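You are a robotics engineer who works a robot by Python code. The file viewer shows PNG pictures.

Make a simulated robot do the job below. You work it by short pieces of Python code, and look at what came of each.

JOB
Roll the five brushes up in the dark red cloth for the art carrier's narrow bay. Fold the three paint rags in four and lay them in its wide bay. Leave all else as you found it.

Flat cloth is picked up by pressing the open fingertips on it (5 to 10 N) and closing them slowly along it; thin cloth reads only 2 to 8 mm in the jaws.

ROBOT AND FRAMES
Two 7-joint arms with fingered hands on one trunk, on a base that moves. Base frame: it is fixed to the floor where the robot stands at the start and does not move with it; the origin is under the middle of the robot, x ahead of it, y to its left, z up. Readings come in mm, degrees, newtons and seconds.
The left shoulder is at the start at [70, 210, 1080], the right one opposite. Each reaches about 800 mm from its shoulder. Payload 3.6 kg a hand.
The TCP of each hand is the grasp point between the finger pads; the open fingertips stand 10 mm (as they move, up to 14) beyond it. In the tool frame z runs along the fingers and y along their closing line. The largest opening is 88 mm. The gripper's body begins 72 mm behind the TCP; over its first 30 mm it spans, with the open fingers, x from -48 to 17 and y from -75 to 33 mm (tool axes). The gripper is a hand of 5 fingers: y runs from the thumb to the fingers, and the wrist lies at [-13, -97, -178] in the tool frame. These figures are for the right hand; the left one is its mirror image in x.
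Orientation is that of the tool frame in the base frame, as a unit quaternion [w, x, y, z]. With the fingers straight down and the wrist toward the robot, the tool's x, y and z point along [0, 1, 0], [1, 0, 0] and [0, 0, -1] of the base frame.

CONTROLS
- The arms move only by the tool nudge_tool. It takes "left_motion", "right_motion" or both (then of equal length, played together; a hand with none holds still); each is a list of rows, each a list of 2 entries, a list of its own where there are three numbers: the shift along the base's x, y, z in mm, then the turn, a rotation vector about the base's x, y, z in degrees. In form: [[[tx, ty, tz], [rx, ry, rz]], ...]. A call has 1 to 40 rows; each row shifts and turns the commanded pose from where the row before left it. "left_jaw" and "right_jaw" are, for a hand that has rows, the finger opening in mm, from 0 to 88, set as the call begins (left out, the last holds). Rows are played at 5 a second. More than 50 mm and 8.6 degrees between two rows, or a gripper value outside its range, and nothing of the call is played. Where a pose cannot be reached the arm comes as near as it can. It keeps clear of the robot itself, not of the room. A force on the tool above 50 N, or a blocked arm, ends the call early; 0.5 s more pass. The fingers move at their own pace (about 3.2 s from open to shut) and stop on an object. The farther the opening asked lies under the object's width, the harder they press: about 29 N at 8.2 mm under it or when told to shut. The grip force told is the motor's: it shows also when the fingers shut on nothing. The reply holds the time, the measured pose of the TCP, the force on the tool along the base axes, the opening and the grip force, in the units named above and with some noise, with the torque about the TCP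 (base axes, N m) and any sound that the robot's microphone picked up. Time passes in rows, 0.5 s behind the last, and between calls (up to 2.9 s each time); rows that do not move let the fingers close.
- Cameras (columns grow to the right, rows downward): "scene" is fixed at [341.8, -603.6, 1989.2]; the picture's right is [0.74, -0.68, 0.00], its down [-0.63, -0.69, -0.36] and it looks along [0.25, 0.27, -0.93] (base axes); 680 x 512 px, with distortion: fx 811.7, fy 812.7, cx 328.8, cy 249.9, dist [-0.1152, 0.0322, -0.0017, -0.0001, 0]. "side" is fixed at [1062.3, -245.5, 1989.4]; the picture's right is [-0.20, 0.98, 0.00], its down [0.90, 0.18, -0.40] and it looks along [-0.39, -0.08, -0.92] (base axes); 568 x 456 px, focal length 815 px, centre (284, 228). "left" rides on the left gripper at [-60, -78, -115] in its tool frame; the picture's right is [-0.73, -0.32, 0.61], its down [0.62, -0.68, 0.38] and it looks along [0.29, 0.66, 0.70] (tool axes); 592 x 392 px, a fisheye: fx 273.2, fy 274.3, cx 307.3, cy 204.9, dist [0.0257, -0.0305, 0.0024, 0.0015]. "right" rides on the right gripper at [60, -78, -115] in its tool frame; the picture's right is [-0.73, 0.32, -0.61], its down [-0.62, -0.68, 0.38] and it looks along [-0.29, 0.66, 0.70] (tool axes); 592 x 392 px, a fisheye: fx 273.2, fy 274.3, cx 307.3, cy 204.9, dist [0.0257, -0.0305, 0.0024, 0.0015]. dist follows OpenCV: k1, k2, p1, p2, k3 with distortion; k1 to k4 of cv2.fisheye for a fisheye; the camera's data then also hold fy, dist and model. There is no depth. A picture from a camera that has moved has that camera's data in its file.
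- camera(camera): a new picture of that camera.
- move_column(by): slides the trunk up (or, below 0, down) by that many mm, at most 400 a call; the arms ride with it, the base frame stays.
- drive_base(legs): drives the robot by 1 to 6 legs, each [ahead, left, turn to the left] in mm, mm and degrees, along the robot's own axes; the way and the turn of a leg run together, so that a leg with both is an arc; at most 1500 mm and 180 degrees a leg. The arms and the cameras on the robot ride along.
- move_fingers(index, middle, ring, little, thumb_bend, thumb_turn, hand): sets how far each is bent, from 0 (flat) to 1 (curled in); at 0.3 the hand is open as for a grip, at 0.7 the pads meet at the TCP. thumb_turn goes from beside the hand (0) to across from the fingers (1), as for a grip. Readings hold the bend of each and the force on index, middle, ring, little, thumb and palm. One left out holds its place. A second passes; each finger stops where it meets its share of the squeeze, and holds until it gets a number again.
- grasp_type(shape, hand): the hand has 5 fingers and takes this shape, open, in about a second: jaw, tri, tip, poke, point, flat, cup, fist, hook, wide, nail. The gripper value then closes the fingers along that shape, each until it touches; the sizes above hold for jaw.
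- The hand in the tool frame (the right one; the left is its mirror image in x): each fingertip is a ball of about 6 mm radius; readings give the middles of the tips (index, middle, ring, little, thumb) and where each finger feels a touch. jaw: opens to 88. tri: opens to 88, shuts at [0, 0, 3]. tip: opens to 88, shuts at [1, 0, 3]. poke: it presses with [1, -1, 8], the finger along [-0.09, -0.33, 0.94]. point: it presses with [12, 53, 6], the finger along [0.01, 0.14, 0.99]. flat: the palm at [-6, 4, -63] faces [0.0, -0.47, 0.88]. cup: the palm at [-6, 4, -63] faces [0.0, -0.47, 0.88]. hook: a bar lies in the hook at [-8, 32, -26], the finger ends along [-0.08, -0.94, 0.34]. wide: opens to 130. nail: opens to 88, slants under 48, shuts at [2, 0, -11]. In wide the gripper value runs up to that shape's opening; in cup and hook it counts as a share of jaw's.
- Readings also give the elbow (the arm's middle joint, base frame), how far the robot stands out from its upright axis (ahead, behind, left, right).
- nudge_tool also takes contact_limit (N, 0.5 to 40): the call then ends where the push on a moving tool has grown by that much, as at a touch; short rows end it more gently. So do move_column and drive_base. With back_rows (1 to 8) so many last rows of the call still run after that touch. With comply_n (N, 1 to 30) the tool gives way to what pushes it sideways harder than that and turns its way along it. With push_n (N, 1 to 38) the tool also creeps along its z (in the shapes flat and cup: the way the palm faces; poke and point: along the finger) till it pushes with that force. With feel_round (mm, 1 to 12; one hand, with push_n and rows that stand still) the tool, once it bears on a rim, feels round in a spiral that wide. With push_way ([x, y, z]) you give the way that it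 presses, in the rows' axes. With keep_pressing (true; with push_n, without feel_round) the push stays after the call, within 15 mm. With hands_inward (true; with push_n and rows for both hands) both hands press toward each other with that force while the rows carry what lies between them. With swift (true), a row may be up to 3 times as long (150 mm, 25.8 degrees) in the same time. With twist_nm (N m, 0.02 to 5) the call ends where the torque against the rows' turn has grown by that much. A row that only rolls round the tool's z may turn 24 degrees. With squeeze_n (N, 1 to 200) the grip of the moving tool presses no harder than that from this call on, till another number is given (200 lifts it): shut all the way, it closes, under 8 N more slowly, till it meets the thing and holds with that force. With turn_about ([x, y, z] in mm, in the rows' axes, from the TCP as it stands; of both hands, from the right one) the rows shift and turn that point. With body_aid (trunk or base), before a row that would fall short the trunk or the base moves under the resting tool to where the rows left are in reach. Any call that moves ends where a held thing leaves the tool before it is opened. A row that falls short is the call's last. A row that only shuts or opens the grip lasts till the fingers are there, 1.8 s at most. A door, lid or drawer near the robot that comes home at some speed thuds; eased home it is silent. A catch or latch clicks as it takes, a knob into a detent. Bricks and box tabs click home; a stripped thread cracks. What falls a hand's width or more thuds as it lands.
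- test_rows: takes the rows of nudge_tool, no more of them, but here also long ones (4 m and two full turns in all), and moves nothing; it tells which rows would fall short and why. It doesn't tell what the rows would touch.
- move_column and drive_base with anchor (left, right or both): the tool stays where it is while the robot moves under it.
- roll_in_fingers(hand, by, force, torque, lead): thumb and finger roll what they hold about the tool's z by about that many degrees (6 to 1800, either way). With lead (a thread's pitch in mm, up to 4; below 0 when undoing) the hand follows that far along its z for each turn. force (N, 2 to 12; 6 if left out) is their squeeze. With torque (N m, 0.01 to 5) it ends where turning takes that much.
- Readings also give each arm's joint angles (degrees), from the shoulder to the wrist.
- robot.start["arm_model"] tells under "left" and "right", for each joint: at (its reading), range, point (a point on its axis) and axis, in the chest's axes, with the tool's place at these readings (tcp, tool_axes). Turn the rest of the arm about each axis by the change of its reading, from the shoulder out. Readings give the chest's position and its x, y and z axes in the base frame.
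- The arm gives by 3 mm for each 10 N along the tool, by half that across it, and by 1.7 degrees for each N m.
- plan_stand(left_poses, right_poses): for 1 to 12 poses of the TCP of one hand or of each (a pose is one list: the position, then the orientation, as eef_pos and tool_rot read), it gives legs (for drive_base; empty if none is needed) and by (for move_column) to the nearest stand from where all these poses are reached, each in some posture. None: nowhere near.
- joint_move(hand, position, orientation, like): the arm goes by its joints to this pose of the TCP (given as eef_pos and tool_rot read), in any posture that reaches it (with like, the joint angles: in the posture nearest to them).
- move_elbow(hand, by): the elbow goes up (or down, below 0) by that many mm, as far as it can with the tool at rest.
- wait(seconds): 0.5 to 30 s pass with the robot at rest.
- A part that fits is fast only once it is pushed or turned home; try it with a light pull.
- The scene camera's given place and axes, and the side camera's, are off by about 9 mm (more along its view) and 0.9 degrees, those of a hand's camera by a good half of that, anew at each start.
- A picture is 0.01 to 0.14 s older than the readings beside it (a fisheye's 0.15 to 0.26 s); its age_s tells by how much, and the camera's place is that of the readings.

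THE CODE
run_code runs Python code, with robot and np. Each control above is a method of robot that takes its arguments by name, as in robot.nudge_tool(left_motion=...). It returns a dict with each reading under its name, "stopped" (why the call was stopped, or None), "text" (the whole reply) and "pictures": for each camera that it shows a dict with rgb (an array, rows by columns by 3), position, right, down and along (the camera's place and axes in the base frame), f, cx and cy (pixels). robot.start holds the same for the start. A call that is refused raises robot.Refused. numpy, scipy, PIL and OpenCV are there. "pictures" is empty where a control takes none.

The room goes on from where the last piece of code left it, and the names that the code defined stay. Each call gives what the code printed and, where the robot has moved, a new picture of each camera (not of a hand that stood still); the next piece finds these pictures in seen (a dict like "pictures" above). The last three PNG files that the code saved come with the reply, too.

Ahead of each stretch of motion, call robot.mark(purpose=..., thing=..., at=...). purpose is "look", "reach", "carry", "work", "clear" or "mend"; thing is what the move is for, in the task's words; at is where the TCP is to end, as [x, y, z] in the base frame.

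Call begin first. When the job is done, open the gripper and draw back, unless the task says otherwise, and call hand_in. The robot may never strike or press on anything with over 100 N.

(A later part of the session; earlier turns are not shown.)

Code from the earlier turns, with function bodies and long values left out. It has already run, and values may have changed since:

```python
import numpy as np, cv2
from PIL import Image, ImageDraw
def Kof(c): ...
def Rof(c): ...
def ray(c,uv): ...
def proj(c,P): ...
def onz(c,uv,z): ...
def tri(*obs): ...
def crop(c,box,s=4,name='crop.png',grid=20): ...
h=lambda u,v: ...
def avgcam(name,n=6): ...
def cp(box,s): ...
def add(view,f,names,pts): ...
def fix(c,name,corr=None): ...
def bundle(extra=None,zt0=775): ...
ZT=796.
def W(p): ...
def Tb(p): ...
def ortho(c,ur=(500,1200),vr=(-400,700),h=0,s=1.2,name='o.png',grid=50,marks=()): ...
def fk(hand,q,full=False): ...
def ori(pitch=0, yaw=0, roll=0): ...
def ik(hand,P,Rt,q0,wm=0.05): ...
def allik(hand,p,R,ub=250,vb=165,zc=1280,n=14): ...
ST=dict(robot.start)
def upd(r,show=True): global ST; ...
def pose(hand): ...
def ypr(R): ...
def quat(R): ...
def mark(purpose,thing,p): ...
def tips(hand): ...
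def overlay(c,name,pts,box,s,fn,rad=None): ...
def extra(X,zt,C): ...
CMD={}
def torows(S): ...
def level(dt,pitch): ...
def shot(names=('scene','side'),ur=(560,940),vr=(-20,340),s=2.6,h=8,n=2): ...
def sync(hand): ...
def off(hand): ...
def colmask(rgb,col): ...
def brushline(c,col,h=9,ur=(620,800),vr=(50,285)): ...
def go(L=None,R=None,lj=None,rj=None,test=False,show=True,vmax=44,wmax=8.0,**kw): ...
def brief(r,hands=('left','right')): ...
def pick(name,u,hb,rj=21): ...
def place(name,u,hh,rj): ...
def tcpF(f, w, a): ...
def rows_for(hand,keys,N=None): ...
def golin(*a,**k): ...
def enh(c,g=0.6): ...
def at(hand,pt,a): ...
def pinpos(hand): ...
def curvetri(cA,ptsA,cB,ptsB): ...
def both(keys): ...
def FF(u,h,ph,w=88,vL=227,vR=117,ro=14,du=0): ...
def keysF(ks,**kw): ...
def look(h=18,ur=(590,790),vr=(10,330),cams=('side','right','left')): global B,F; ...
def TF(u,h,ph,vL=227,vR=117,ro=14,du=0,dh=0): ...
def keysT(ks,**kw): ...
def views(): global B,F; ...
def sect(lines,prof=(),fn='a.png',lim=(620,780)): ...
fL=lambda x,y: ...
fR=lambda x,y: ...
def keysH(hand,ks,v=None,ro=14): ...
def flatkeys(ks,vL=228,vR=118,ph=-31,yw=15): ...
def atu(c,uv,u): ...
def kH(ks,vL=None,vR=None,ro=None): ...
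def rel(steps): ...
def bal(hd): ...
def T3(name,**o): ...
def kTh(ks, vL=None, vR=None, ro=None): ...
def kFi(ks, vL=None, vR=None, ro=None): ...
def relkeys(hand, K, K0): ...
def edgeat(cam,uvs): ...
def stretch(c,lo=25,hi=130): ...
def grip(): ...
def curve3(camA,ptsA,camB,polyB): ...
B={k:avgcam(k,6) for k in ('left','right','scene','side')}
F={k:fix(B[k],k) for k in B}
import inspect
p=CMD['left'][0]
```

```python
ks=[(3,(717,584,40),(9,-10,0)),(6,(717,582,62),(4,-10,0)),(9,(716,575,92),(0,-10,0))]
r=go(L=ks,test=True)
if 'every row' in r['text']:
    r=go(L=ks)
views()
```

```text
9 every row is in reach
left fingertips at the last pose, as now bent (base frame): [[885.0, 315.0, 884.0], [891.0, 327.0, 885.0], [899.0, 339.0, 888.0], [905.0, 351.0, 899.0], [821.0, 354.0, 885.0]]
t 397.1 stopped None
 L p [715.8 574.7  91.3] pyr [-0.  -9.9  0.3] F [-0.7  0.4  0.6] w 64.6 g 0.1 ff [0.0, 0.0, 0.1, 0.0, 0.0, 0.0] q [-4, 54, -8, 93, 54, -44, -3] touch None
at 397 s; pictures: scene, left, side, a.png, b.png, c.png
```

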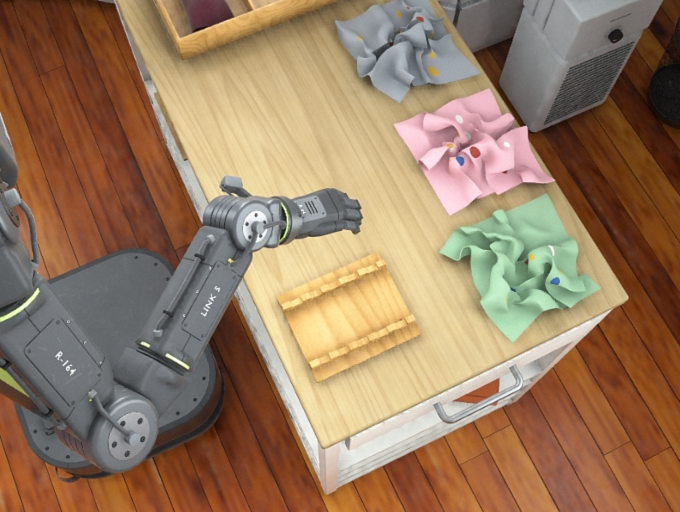

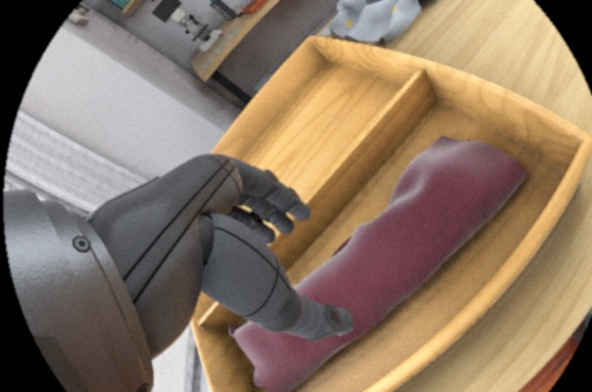

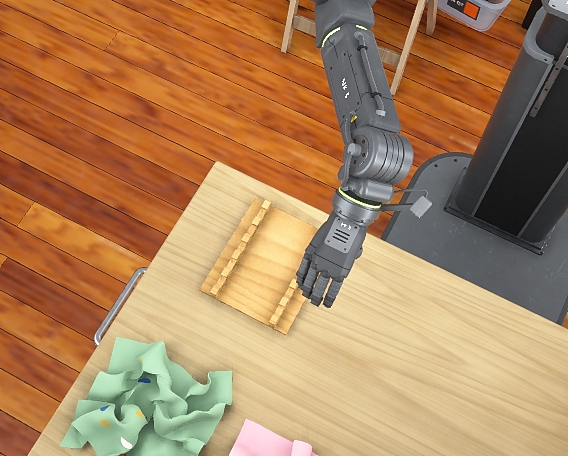

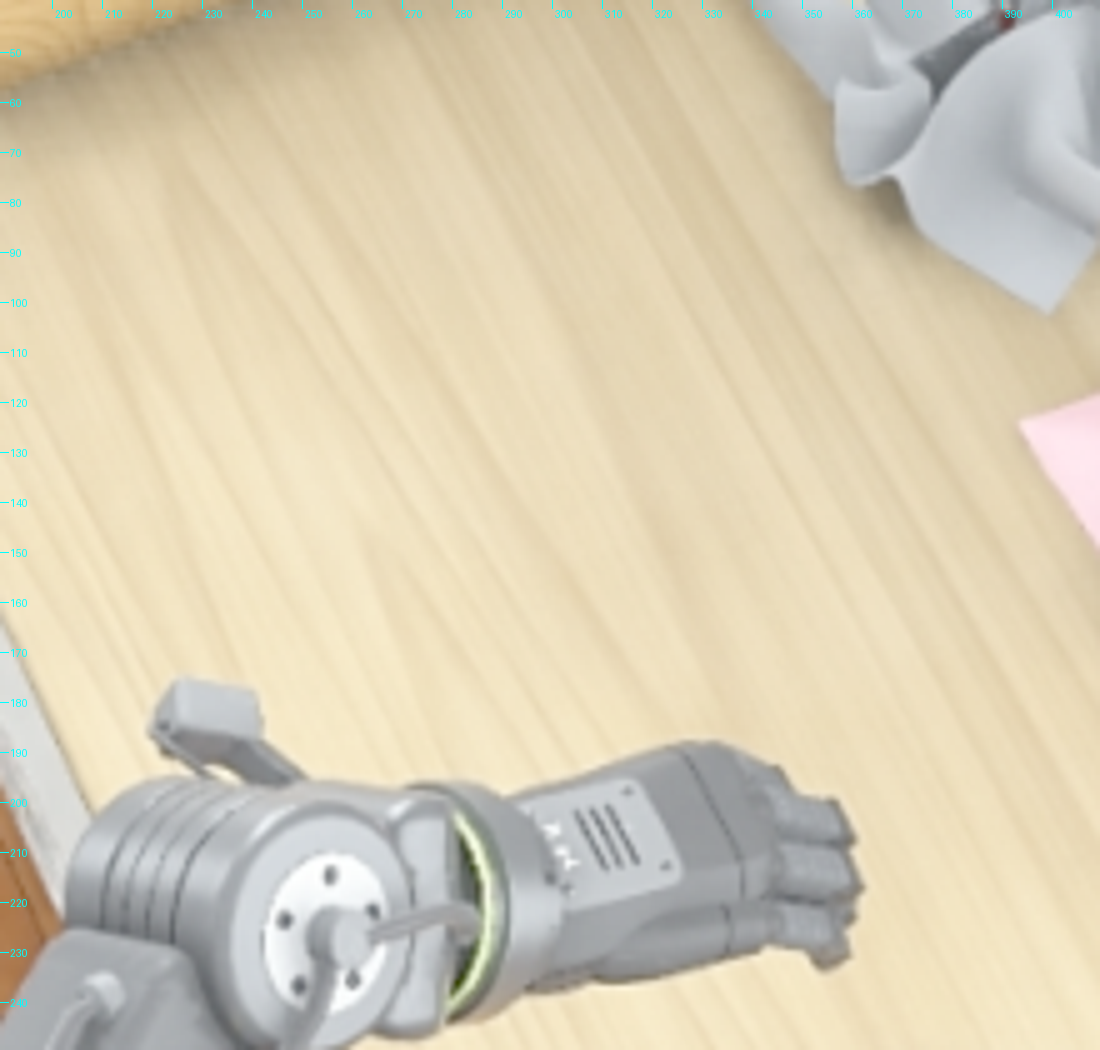

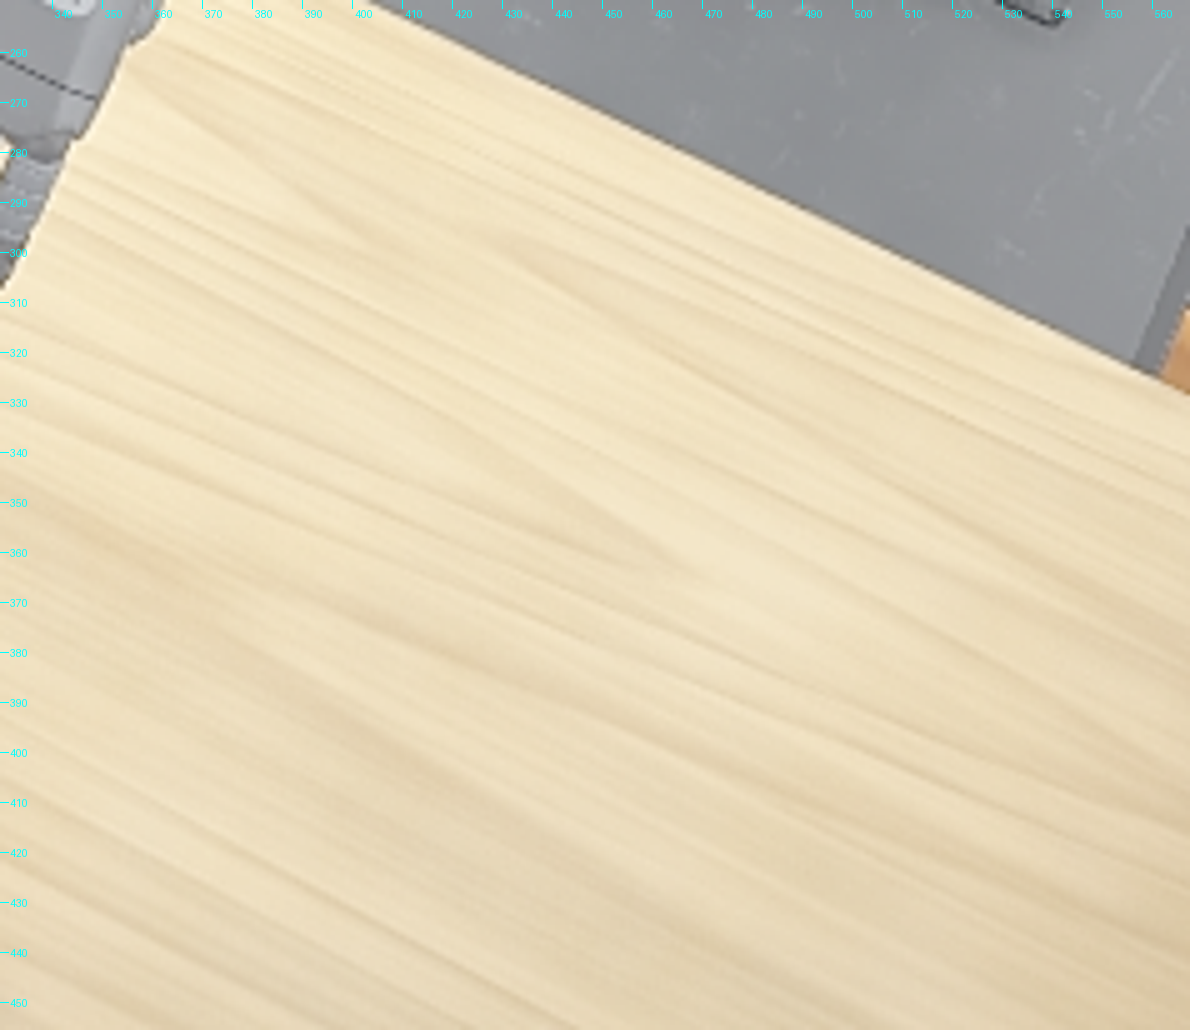

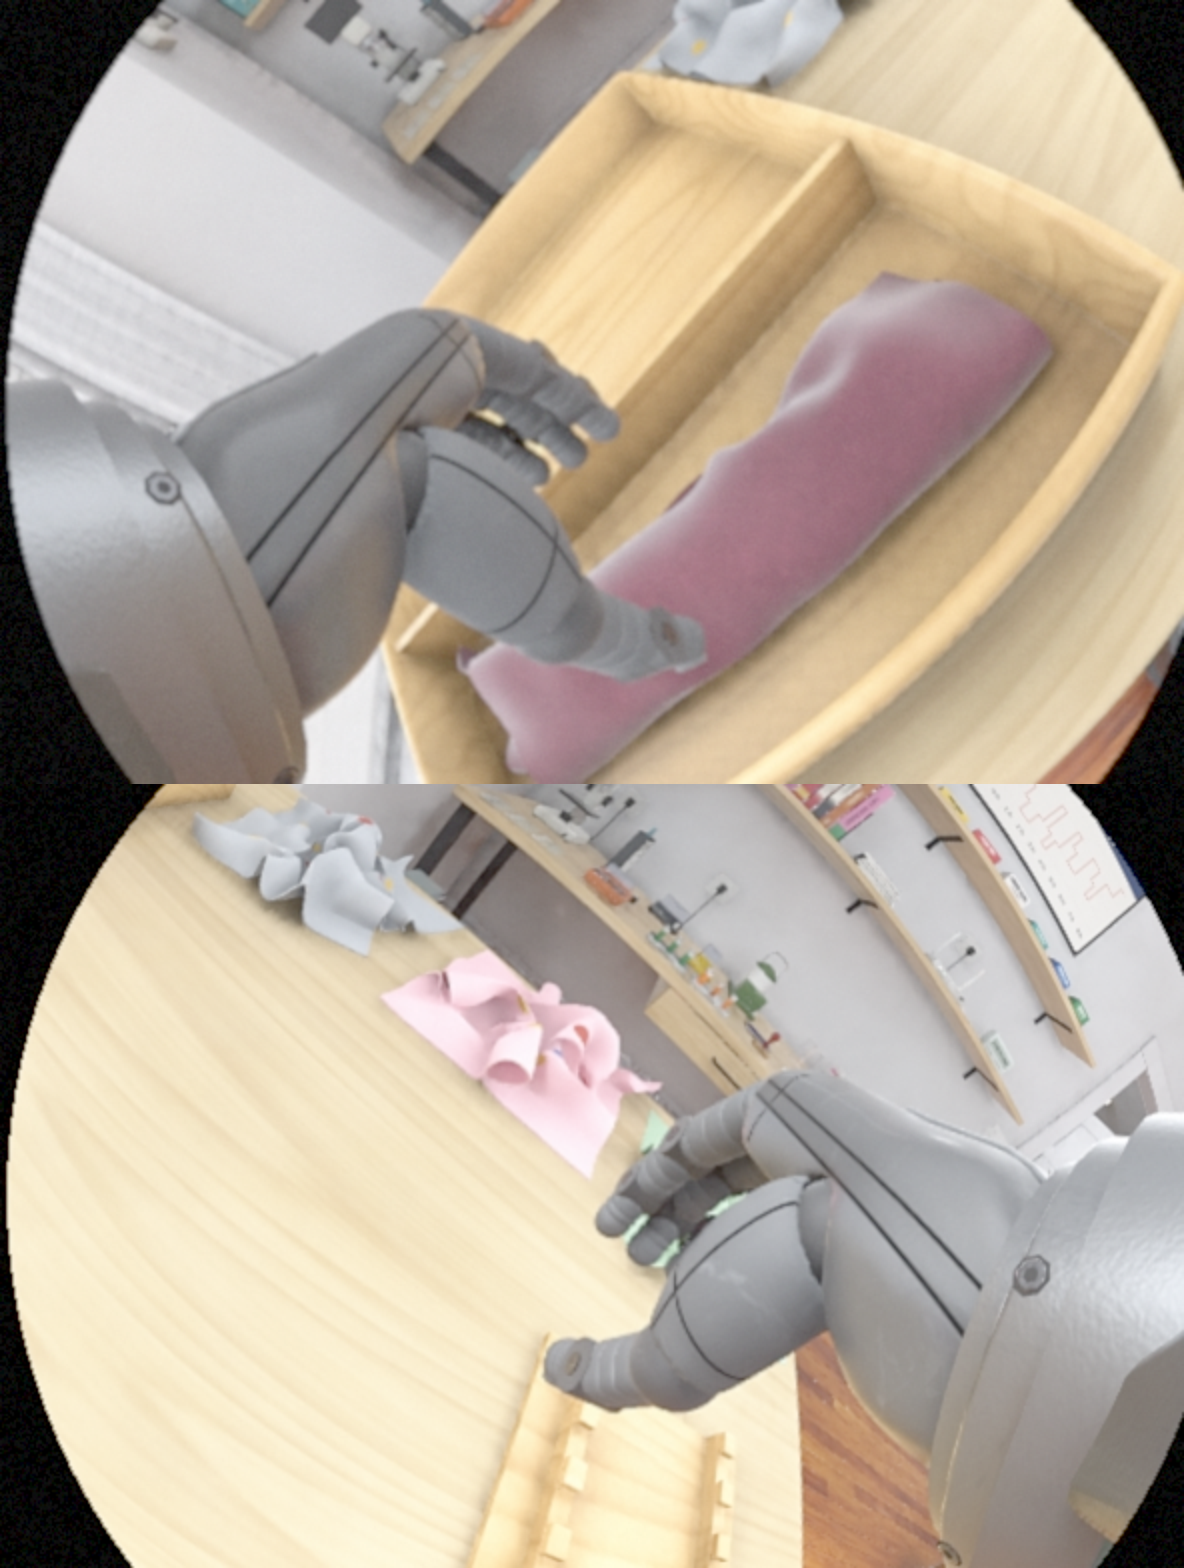

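```python
Fcar=F['left']; Bcar=B['left']
ortho(enh(F['left'],.7),(600,1050),(370,800),56,2.2,'a.png',25)
Fs=fix(avgcam('scene',8),'scene'); Fd=fix(avgcam('side',8),'side')
ortho(enh(Fs,.8),(820,1140),(-330,420),10,2,'b.png',50)
crop(enh(Fs,.8),(320,0,620,350),4,'c.png',20)
```

```text
at 397 s; pictures: a.png, b.png, c.png
```

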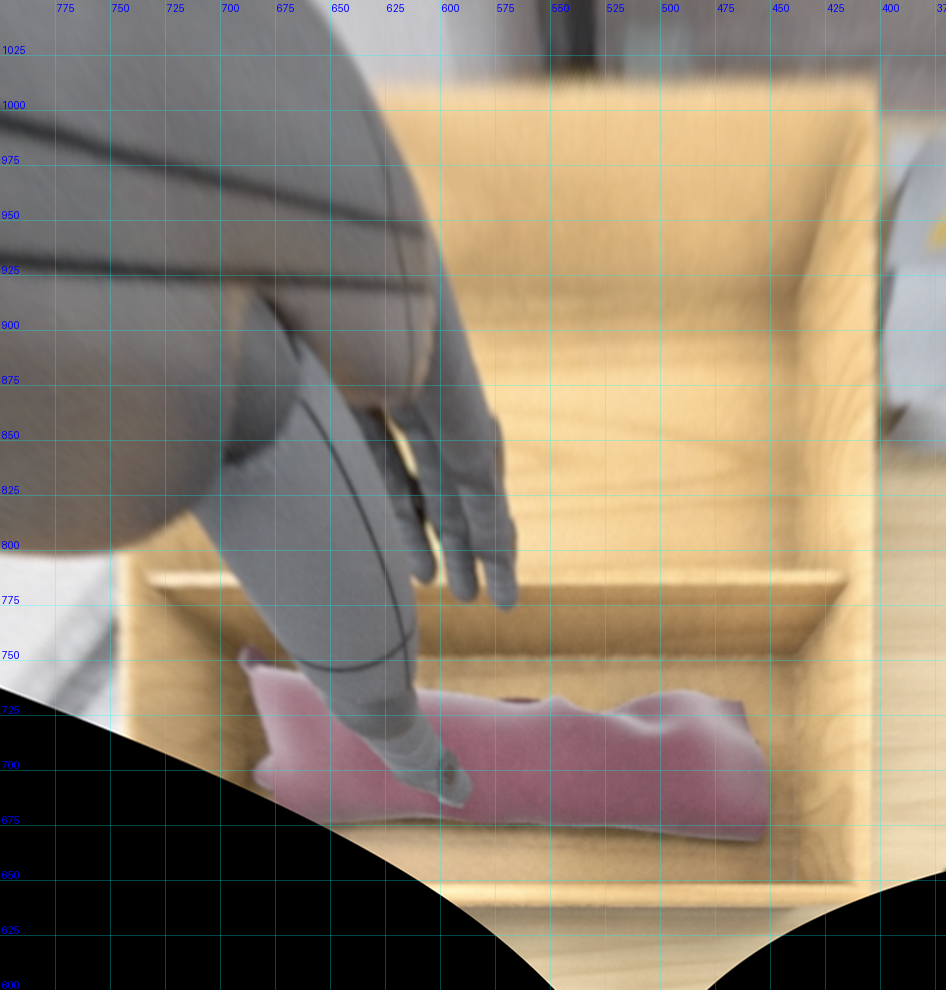

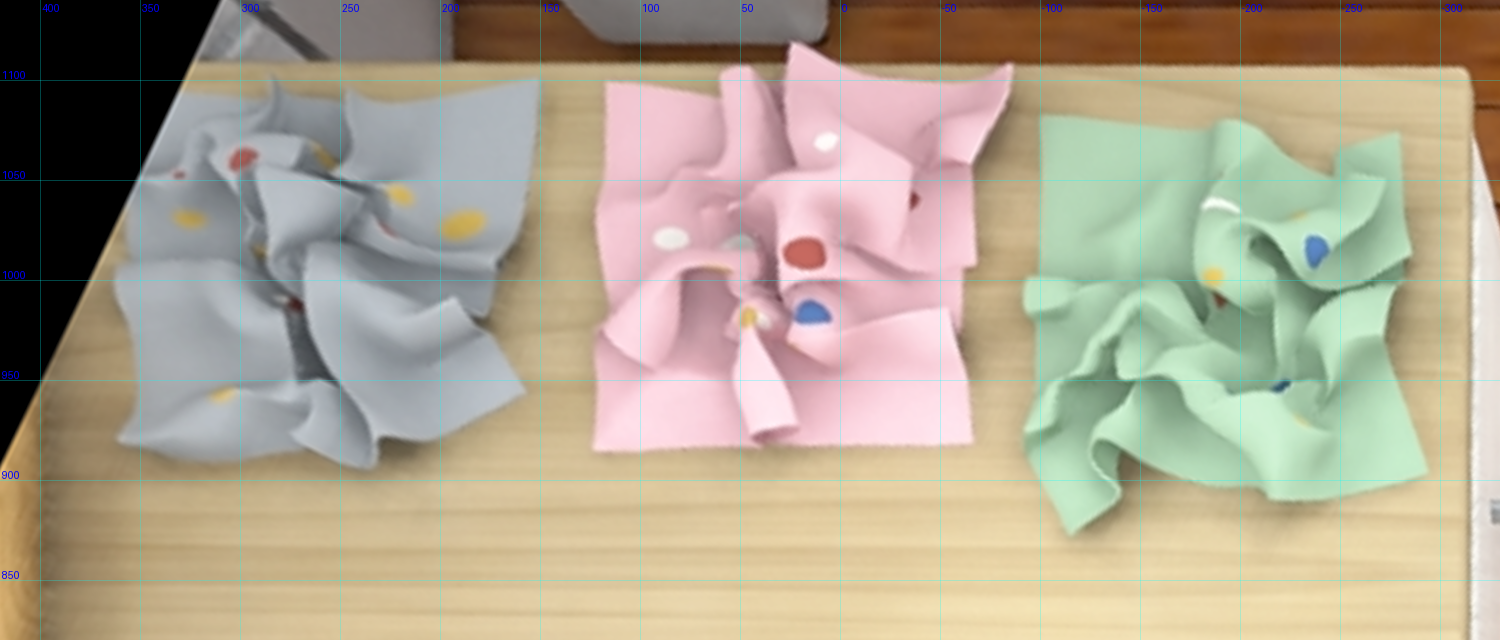

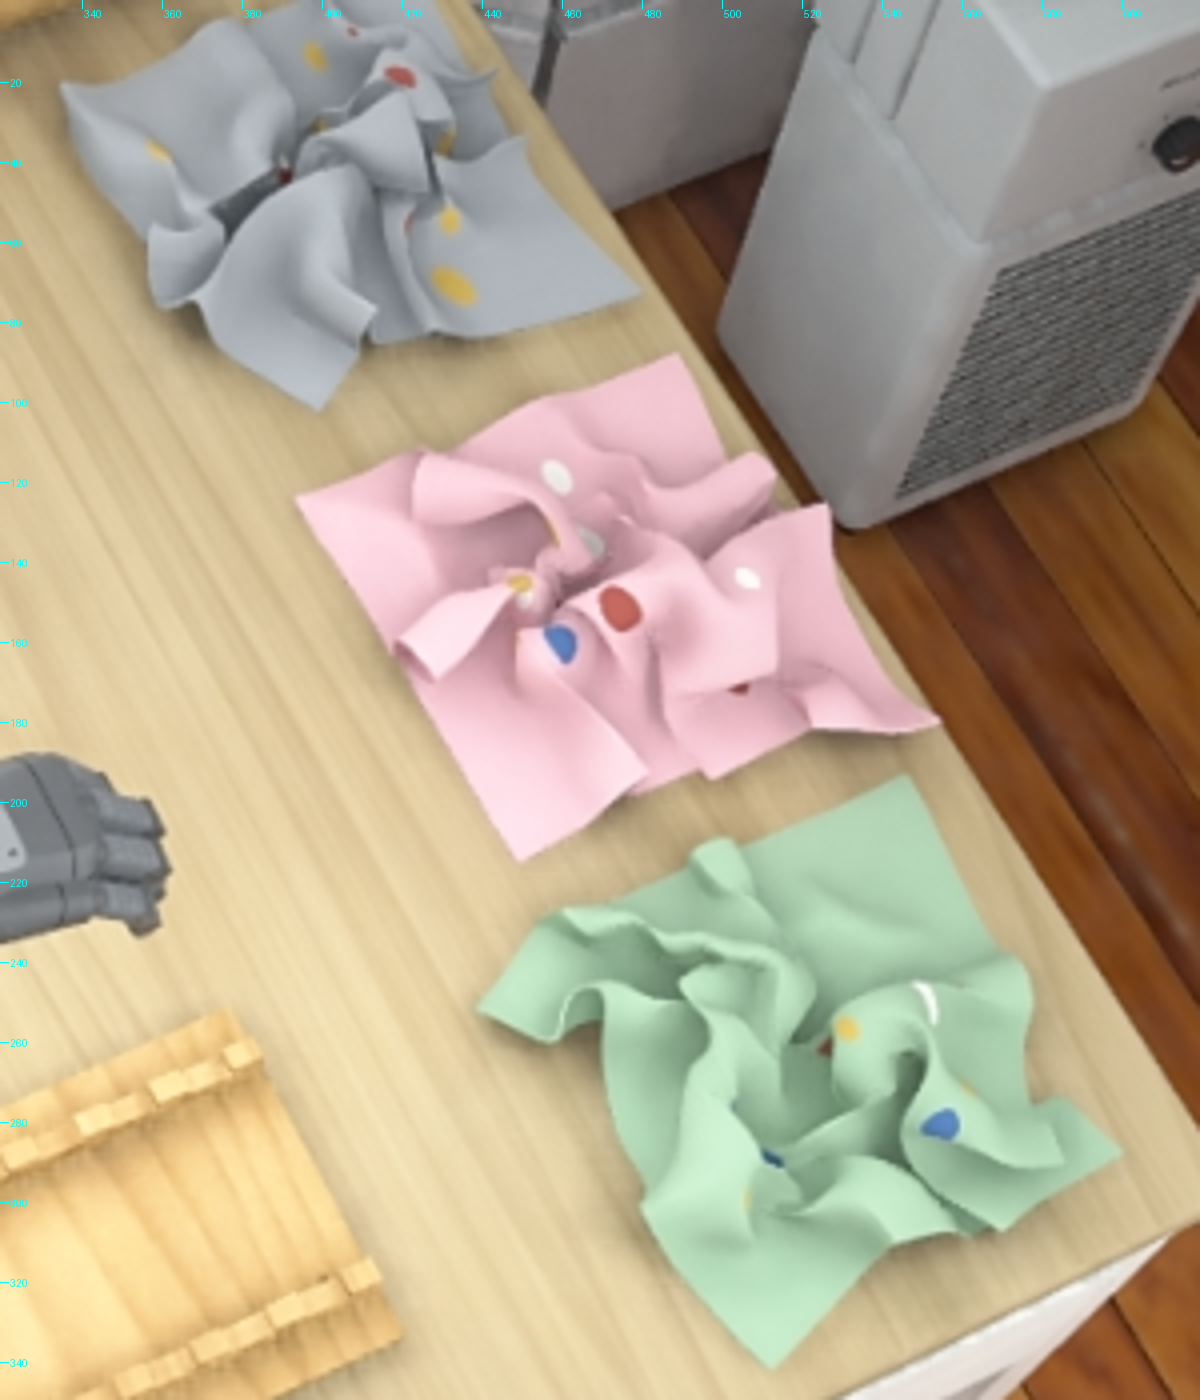

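```python
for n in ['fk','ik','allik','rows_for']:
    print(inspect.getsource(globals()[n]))
print({k:v for k,v in ST.items() if not k.startswith(('left_','right_','text'))})
am=robot.start['arm_model']
for hd in am:
    print(hd, am[hd] if not isinstance(am[hd],dict) else {k:v for k,v in am[hd].items()})
    break
```

```text
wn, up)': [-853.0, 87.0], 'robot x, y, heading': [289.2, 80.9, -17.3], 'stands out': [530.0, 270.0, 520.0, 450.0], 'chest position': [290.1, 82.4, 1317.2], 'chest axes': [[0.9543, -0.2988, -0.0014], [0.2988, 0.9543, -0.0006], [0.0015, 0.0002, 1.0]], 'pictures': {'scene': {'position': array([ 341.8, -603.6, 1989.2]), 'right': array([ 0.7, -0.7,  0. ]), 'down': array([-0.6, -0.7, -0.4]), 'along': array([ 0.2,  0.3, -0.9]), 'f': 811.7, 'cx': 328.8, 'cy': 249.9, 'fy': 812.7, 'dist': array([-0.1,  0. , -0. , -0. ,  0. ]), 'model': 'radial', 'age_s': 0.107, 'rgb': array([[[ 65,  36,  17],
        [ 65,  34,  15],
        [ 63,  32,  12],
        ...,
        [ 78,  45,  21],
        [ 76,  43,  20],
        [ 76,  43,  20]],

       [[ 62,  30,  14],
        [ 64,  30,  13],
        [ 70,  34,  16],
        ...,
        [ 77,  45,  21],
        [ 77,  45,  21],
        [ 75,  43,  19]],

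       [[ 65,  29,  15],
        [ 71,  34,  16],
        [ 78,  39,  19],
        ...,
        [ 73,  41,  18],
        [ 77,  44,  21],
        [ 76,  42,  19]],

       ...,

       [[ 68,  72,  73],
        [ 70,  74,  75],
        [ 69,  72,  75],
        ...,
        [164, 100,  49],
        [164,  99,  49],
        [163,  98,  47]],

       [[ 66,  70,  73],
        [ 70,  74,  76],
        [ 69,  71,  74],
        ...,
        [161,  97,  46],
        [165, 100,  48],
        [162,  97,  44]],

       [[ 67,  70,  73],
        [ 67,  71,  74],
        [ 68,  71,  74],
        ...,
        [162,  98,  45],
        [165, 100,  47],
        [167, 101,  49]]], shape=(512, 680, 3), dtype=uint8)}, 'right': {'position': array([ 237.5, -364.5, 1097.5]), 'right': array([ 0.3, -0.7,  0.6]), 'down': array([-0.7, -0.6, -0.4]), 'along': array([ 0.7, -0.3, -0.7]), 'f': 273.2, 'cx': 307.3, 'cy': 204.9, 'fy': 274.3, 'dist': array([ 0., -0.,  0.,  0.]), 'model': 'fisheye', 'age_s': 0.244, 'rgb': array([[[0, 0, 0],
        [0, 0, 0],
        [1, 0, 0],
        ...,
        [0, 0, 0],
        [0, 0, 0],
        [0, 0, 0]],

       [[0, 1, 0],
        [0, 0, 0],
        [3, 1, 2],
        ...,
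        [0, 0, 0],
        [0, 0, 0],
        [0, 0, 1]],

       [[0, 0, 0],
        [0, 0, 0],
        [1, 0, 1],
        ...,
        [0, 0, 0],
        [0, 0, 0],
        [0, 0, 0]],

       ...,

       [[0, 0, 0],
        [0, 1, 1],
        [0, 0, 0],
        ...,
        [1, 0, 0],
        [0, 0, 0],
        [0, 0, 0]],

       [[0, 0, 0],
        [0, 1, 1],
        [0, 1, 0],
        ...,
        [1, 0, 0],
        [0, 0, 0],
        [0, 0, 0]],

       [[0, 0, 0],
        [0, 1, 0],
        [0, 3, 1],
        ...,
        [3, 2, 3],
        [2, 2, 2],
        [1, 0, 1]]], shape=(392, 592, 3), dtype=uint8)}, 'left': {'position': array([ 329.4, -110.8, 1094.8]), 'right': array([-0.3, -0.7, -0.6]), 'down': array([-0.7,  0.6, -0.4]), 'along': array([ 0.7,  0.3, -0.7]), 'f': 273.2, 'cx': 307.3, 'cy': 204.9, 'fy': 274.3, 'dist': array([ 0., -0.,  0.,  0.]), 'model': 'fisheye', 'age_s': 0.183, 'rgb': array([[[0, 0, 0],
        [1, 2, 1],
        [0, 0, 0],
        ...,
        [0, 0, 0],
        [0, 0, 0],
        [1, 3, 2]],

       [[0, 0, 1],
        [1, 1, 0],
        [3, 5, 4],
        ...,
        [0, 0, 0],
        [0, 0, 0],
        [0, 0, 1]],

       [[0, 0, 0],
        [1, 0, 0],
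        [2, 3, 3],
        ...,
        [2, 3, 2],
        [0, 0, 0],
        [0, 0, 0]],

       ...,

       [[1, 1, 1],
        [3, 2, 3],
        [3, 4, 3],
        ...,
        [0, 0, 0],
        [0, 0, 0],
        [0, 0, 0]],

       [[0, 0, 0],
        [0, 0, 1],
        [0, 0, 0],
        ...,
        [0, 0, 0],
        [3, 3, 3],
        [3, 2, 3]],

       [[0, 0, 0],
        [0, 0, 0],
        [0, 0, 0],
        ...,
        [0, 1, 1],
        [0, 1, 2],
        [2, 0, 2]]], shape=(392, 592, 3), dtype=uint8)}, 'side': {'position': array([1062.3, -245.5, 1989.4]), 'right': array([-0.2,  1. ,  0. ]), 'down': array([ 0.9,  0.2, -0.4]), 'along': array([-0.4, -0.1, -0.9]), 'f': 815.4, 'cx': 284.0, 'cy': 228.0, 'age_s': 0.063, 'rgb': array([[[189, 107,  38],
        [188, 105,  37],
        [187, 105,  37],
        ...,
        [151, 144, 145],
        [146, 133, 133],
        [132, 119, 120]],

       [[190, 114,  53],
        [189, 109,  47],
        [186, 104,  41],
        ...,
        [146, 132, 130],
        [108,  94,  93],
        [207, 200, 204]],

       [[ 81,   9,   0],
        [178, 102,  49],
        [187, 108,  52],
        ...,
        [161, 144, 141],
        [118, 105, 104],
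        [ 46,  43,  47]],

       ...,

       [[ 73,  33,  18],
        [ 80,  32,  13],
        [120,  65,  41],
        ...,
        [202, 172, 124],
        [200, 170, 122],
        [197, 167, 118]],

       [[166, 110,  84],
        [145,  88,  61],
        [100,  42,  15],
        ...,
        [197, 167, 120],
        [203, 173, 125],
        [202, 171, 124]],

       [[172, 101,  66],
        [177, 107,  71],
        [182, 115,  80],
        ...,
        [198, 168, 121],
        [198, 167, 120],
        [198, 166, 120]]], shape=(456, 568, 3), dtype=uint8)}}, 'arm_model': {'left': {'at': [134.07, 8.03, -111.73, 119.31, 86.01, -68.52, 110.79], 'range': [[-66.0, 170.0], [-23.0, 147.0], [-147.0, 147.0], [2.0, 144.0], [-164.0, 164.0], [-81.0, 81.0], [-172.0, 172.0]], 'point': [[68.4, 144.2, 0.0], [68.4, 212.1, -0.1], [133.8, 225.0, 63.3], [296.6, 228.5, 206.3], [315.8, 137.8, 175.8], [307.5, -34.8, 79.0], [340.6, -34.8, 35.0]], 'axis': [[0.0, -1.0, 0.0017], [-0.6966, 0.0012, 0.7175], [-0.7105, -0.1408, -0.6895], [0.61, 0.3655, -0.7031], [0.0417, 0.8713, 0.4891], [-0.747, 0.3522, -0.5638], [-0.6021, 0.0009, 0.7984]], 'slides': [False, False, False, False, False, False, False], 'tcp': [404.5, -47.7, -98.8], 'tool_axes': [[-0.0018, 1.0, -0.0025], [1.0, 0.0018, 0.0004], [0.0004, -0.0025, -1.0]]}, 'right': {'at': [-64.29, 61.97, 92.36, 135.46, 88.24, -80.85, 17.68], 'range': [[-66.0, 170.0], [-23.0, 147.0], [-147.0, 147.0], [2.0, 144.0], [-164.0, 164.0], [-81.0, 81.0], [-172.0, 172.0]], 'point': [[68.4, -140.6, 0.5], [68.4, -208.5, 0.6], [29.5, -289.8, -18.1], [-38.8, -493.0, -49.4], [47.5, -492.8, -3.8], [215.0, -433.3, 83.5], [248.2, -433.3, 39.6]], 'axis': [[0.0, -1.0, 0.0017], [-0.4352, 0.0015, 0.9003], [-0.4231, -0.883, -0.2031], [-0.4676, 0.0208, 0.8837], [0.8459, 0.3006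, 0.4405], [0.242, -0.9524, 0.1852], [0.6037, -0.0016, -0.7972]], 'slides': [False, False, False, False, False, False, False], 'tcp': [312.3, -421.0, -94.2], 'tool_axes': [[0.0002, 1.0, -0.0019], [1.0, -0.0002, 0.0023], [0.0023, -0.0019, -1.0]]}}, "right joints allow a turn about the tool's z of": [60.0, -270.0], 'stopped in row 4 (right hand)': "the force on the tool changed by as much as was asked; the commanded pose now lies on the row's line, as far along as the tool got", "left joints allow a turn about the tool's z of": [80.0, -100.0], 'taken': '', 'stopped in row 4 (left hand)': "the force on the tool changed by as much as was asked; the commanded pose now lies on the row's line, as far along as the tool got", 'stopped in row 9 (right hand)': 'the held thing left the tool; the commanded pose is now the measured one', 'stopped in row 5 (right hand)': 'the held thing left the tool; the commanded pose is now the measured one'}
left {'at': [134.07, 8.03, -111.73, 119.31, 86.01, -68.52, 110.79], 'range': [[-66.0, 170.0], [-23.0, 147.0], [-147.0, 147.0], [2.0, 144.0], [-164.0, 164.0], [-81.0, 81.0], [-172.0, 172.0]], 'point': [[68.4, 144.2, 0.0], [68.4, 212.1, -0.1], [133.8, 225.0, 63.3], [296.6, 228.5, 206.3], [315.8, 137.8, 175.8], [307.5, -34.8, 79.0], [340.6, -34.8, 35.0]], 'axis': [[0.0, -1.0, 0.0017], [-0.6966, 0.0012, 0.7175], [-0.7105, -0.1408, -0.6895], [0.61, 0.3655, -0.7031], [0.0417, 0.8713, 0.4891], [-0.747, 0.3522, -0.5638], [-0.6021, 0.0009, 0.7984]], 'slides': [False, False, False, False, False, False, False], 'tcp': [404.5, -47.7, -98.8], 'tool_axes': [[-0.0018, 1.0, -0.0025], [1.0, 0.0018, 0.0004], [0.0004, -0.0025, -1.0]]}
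at 397 s; pictures: none, as the robot has not moved
```

```python
def chk(hand,p,a,zc,ub=252,vb=163,q0=None):
    Pc=np.array([p[0]-ub,p[1]-vb,p[2]+ZT-zc])
    q0=np.array(ST[hand+'_joint angles']) if q0 is None else q0
    q,e,mg=ik(hand,Pc,ori(*a),q0)
    return q,e,mg
poses=[('left','greyNL',(938,345,15),(0,0,0)),('right','greyNR',(968,178,15),(0,0,0)),('right','greyNR y',(968,178,15),(0,20,0)),
('left','pinkNL',(938,113,15),(0,0,0)),('left','pinkNL y',(938,113,15),(0,-10,0)),('right','pinkNR',(942,-50,15),(0,0,0)),
('left','hang',(760,330,310),(-35,0,0)),('right','hang',(760,80,310),(-35,0,0)),
('left','lay',(760,330,18),(0,0,0)),('right','lay',(760,80,18),(0,0,0)),
('left','ridge',(810,205,18),(0,-90,0)),('left','ridgeup',(810,300,220),(0,-70,0)),
('left','bayL',(850,660,30),(-30,0,0)),('left','bayL0',(940,660,170),(0,0,0)),('left','bayR',(850,490,30),(-30,0,0)),('left','bayR0',(960,490,170),(-10,0,0))]
for hd,nm,p,a in poses:
    s=f'{hd[0]} {nm:9s}'
    for zc in (1080,1130,1180,1230,1316):
        q,e,mg=chk(hd,p,a,zc); s+=f' | e{e:4.0f} m{mg:3.0f} el{q[3]:4.0f} w{q[5]:4.0f}'
    print(s)
```

```text
l greyNL    | e   0 m 24 el  68 w -57 | e   0 m 24 el  63 w -57 | e   0 m 27 el  56 w -54 | e   0 m 36 el  45 w -45 | e  13 m  9 el  11 w -23
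r greyNR    | e   0 m 14 el  24 w -55 | e   4 m  6 el  11 w -47 | e  15 m  8 el  11 w -39 | e  30 m  9 el  11 w -33 | e  65 m  9 el  11 w -23
r greyNR y  | e   0 m 18 el  26 w -48 | e   3 m  9 el  11 w -43 | e  14 m  9 el  11 w -36 | e  29 m  9 el  11 w -29 | e  64 m  9 el  11 w -18
l pinkNL    | e   0 m 16 el  38 w -58 | e   0 m 12 el  28 w -53 | e   6 m  4 el  11 w -42 | e  20 m  5 el  11 w -36 | e  55 m  5 el  11 w -26
l pinkNL y  | e   0 m 19 el  41 w -55 | e   0 m 15 el  32 w -50 | e   3 m  6 el  11 w -39 | e  18 m  7 el  11 w -32 | e  53 m  8 el  11 w -22
r pinkNR    | e   0 m 11 el  66 w -70 | e   0 m 17 el  61 w -64 | e   0 m 23 el  54 w -58 | e   0 m 33 el  43 w -48 | e  16 m  9 el  11 w -22
l hang      | e   0 m  7 el 135 w -74 | e   0 m  6 el 138 w -75 | e   0 m  3 el 140 w -78 | e   0 m  2 el 139 w -79 | e   0 m 10 el 134 w -66
r hang      | e   0 m  9 el 130 w -72 | e  30 m  0 el 136 w -81 | e  11 m  0 el 136 w -81 | e   0 m  0 el 135 w -81 | e   0 m 13 el 130 w -68
l lay       | e   0 m  9 el 119 w -72 | e   0 m 10 el 115 w -71 | e   0 m 15 el 110 w -66 | e   0 m 19 el 103 w -62 | e   0 m 27 el  87 w -54
r lay       | e   0 m 13 el 115 w -68 | e   0 m  6 el 111 w -75 | e   0 m  9 el 106 w -72 | e   0 m  9 el  99 w -72 | e   0 m 22 el  83 w -59
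l ridge     | e   0 m 20 el  73 w -61 | e   0 m 21 el  69 w -60 | e   0 m 23 el  63 w -58 | e   0 m 22 el  53 w -59 | e   1 m  9 el  11 w -60
l ridgeup   | e   0 m 12 el  84 w -69 | e   0 m 14 el  87 w -67 | e   0 m 13 el  89 w -68 | e   0 m 16 el  88 w -65 | e   0 m 22 el  84 w -59
l bayL      | e   0 m 51 el  83 w -30 | e   0 m 59 el  77 w -22 | e   0 m 59 el  69 w -22 | e   0 m 56 el  58 w -23 | e   2 m  9 el  11 w -34
l bayL0     | e   3 m  9 el  11 w -67 | e   1 m  9 el  11 w -64 | e   1 m  9 el  11 w -59 | e   5 m  9 el  11 w -53 | e  18 m  9 el  11 w -42
l bayR      | e   0 m 38 el 106 w -42 | e   0 m 44 el 100 w -36 | e   0 m 51 el  93 w -29 | e   0 m 56 el  84 w -21 | e   0 m 50 el  63 w  -5
l bayR0     | e   0 m 20 el  67 w -61 | e   0 m 16 el  68 w -65 | e   0 m 22 el  67 w -59 | e   0 m 27 el  63 w -54 | e   0 m 36 el  52 w -45
at 397 s; pictures: none, as the robot has not moved
```

```python
L=[(5,(765,480,100),(-3,-6,0)),(12,(870,345,85),(-4,0,0))]
R=[(5,(785,55,100),(-10,6,0)),(12,(880,160,80),(-6,10,0))]
r=go(L=L,R=R,test=True)
if 'every row' in r['text']:
    mark('reach','grey paint rag',(938,345,15))
    r=go(L=L,R=R,lj=38,rj=38)
    r=robot.move_column(by=-226,anchor='both'); upd(r)
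    print(ST['chest position'],[ (hd,Tb(ST[hd+'_elbow']).round()) for hd in ('left','right')])
def views2(h=8,ur=(860,1060),vr=(110,410),s=4):
    global B,F
    B={k:avgcam(k,3) for k in ('left','right','scene','side')}; F={k:fix(B[k],k) for k in B}
    im=Image.new('RGB',(1184,1568)); 
    for i,k in enumerate(('left','right')): im.paste(Image.fromarray(enh(B[k],.9)['rgb']).resize((1184,784),Image.BICUBIC),(0,784*i))
    im.save('c.png')
    a=[ortho(F[k],ur,vr,h,s,None,25) for k in ('left','right')]
    im=Image.new('RGB',(a[0].width,a[0].height*2)); im.paste(a[0],(0,0)); im.paste(a[1],(0,a[0].height)); im.save('b.png')
    ortho(F['scene'],ur,vr,h,s,'a.png',25)
views2()
```

```text
12 every row is in reach
left fingertips at the last pose, as now bent (base frame): [[967.0, 55.0, 880.0], [971.0, 68.0, 880.0], [976.0, 81.0, 884.0], [979.0, 94.0, 895.0], [897.0, 82.0, 875.0]]
right fingertips at the last pose, as now bent (base frame): [[911.0, -109.0, 876.0], [910.0, -123.0, 875.0], [908.0, -136.0, 879.0], [907.0, -149.0, 889.0], [862.0, -107.0, 872.0]]
t 400.8 stopped None
 L p [869.9 344.7  84.8] pyr [-3.9 -0.   0.1] F [-0.3  0.4  0.8] w 37.9 g 0.0 ff [0.0, 0.0, 0.0, 0.1, 0.0, 0.0] q [26, 15, -24, 75, 8, -55, 23] touch None
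 R p [879.5 158.9  80.9] pyr [-5.9 10.1  0.1] F [-0.1 -0.3 -0.8] w 37.2 g 0.0 ff [0.0, 0.0, 0.0, 0.0, 0.1, 0.0] q [37, 1, -42, 59, 2, -49, 33] touch None
t 404.6 stopped None
 L p [869.7 344.5  85.2] pyr [-3.9 -0.   0.3] F [0.  0.2 0.1] w 37.9 g 0.0 ff [0.0, 0.0, 0.0, 0.0, 0.0, 0.1] q [56, 36, -48, 97, 35, -81, 43] touch None
 R p [879.5 158.4  81.3] pyr [-5.9 10.1 -0. ] F [ 0.2 -0.3 -0.6] w 37.2 g 0.0 ff [0.1, 0.0, 0.1, 0.1, 0.0, 0.0] q [58, 11, -51, 85, 23, -81, 40] touch None
[291.9, 81.8, 1092.5] [('left', array([547., 537., 166.])), ('right', array([588., -85., 149.]))]
at 405 s; pictures: scene, right, left, side, c.png, b.png, a.png
```

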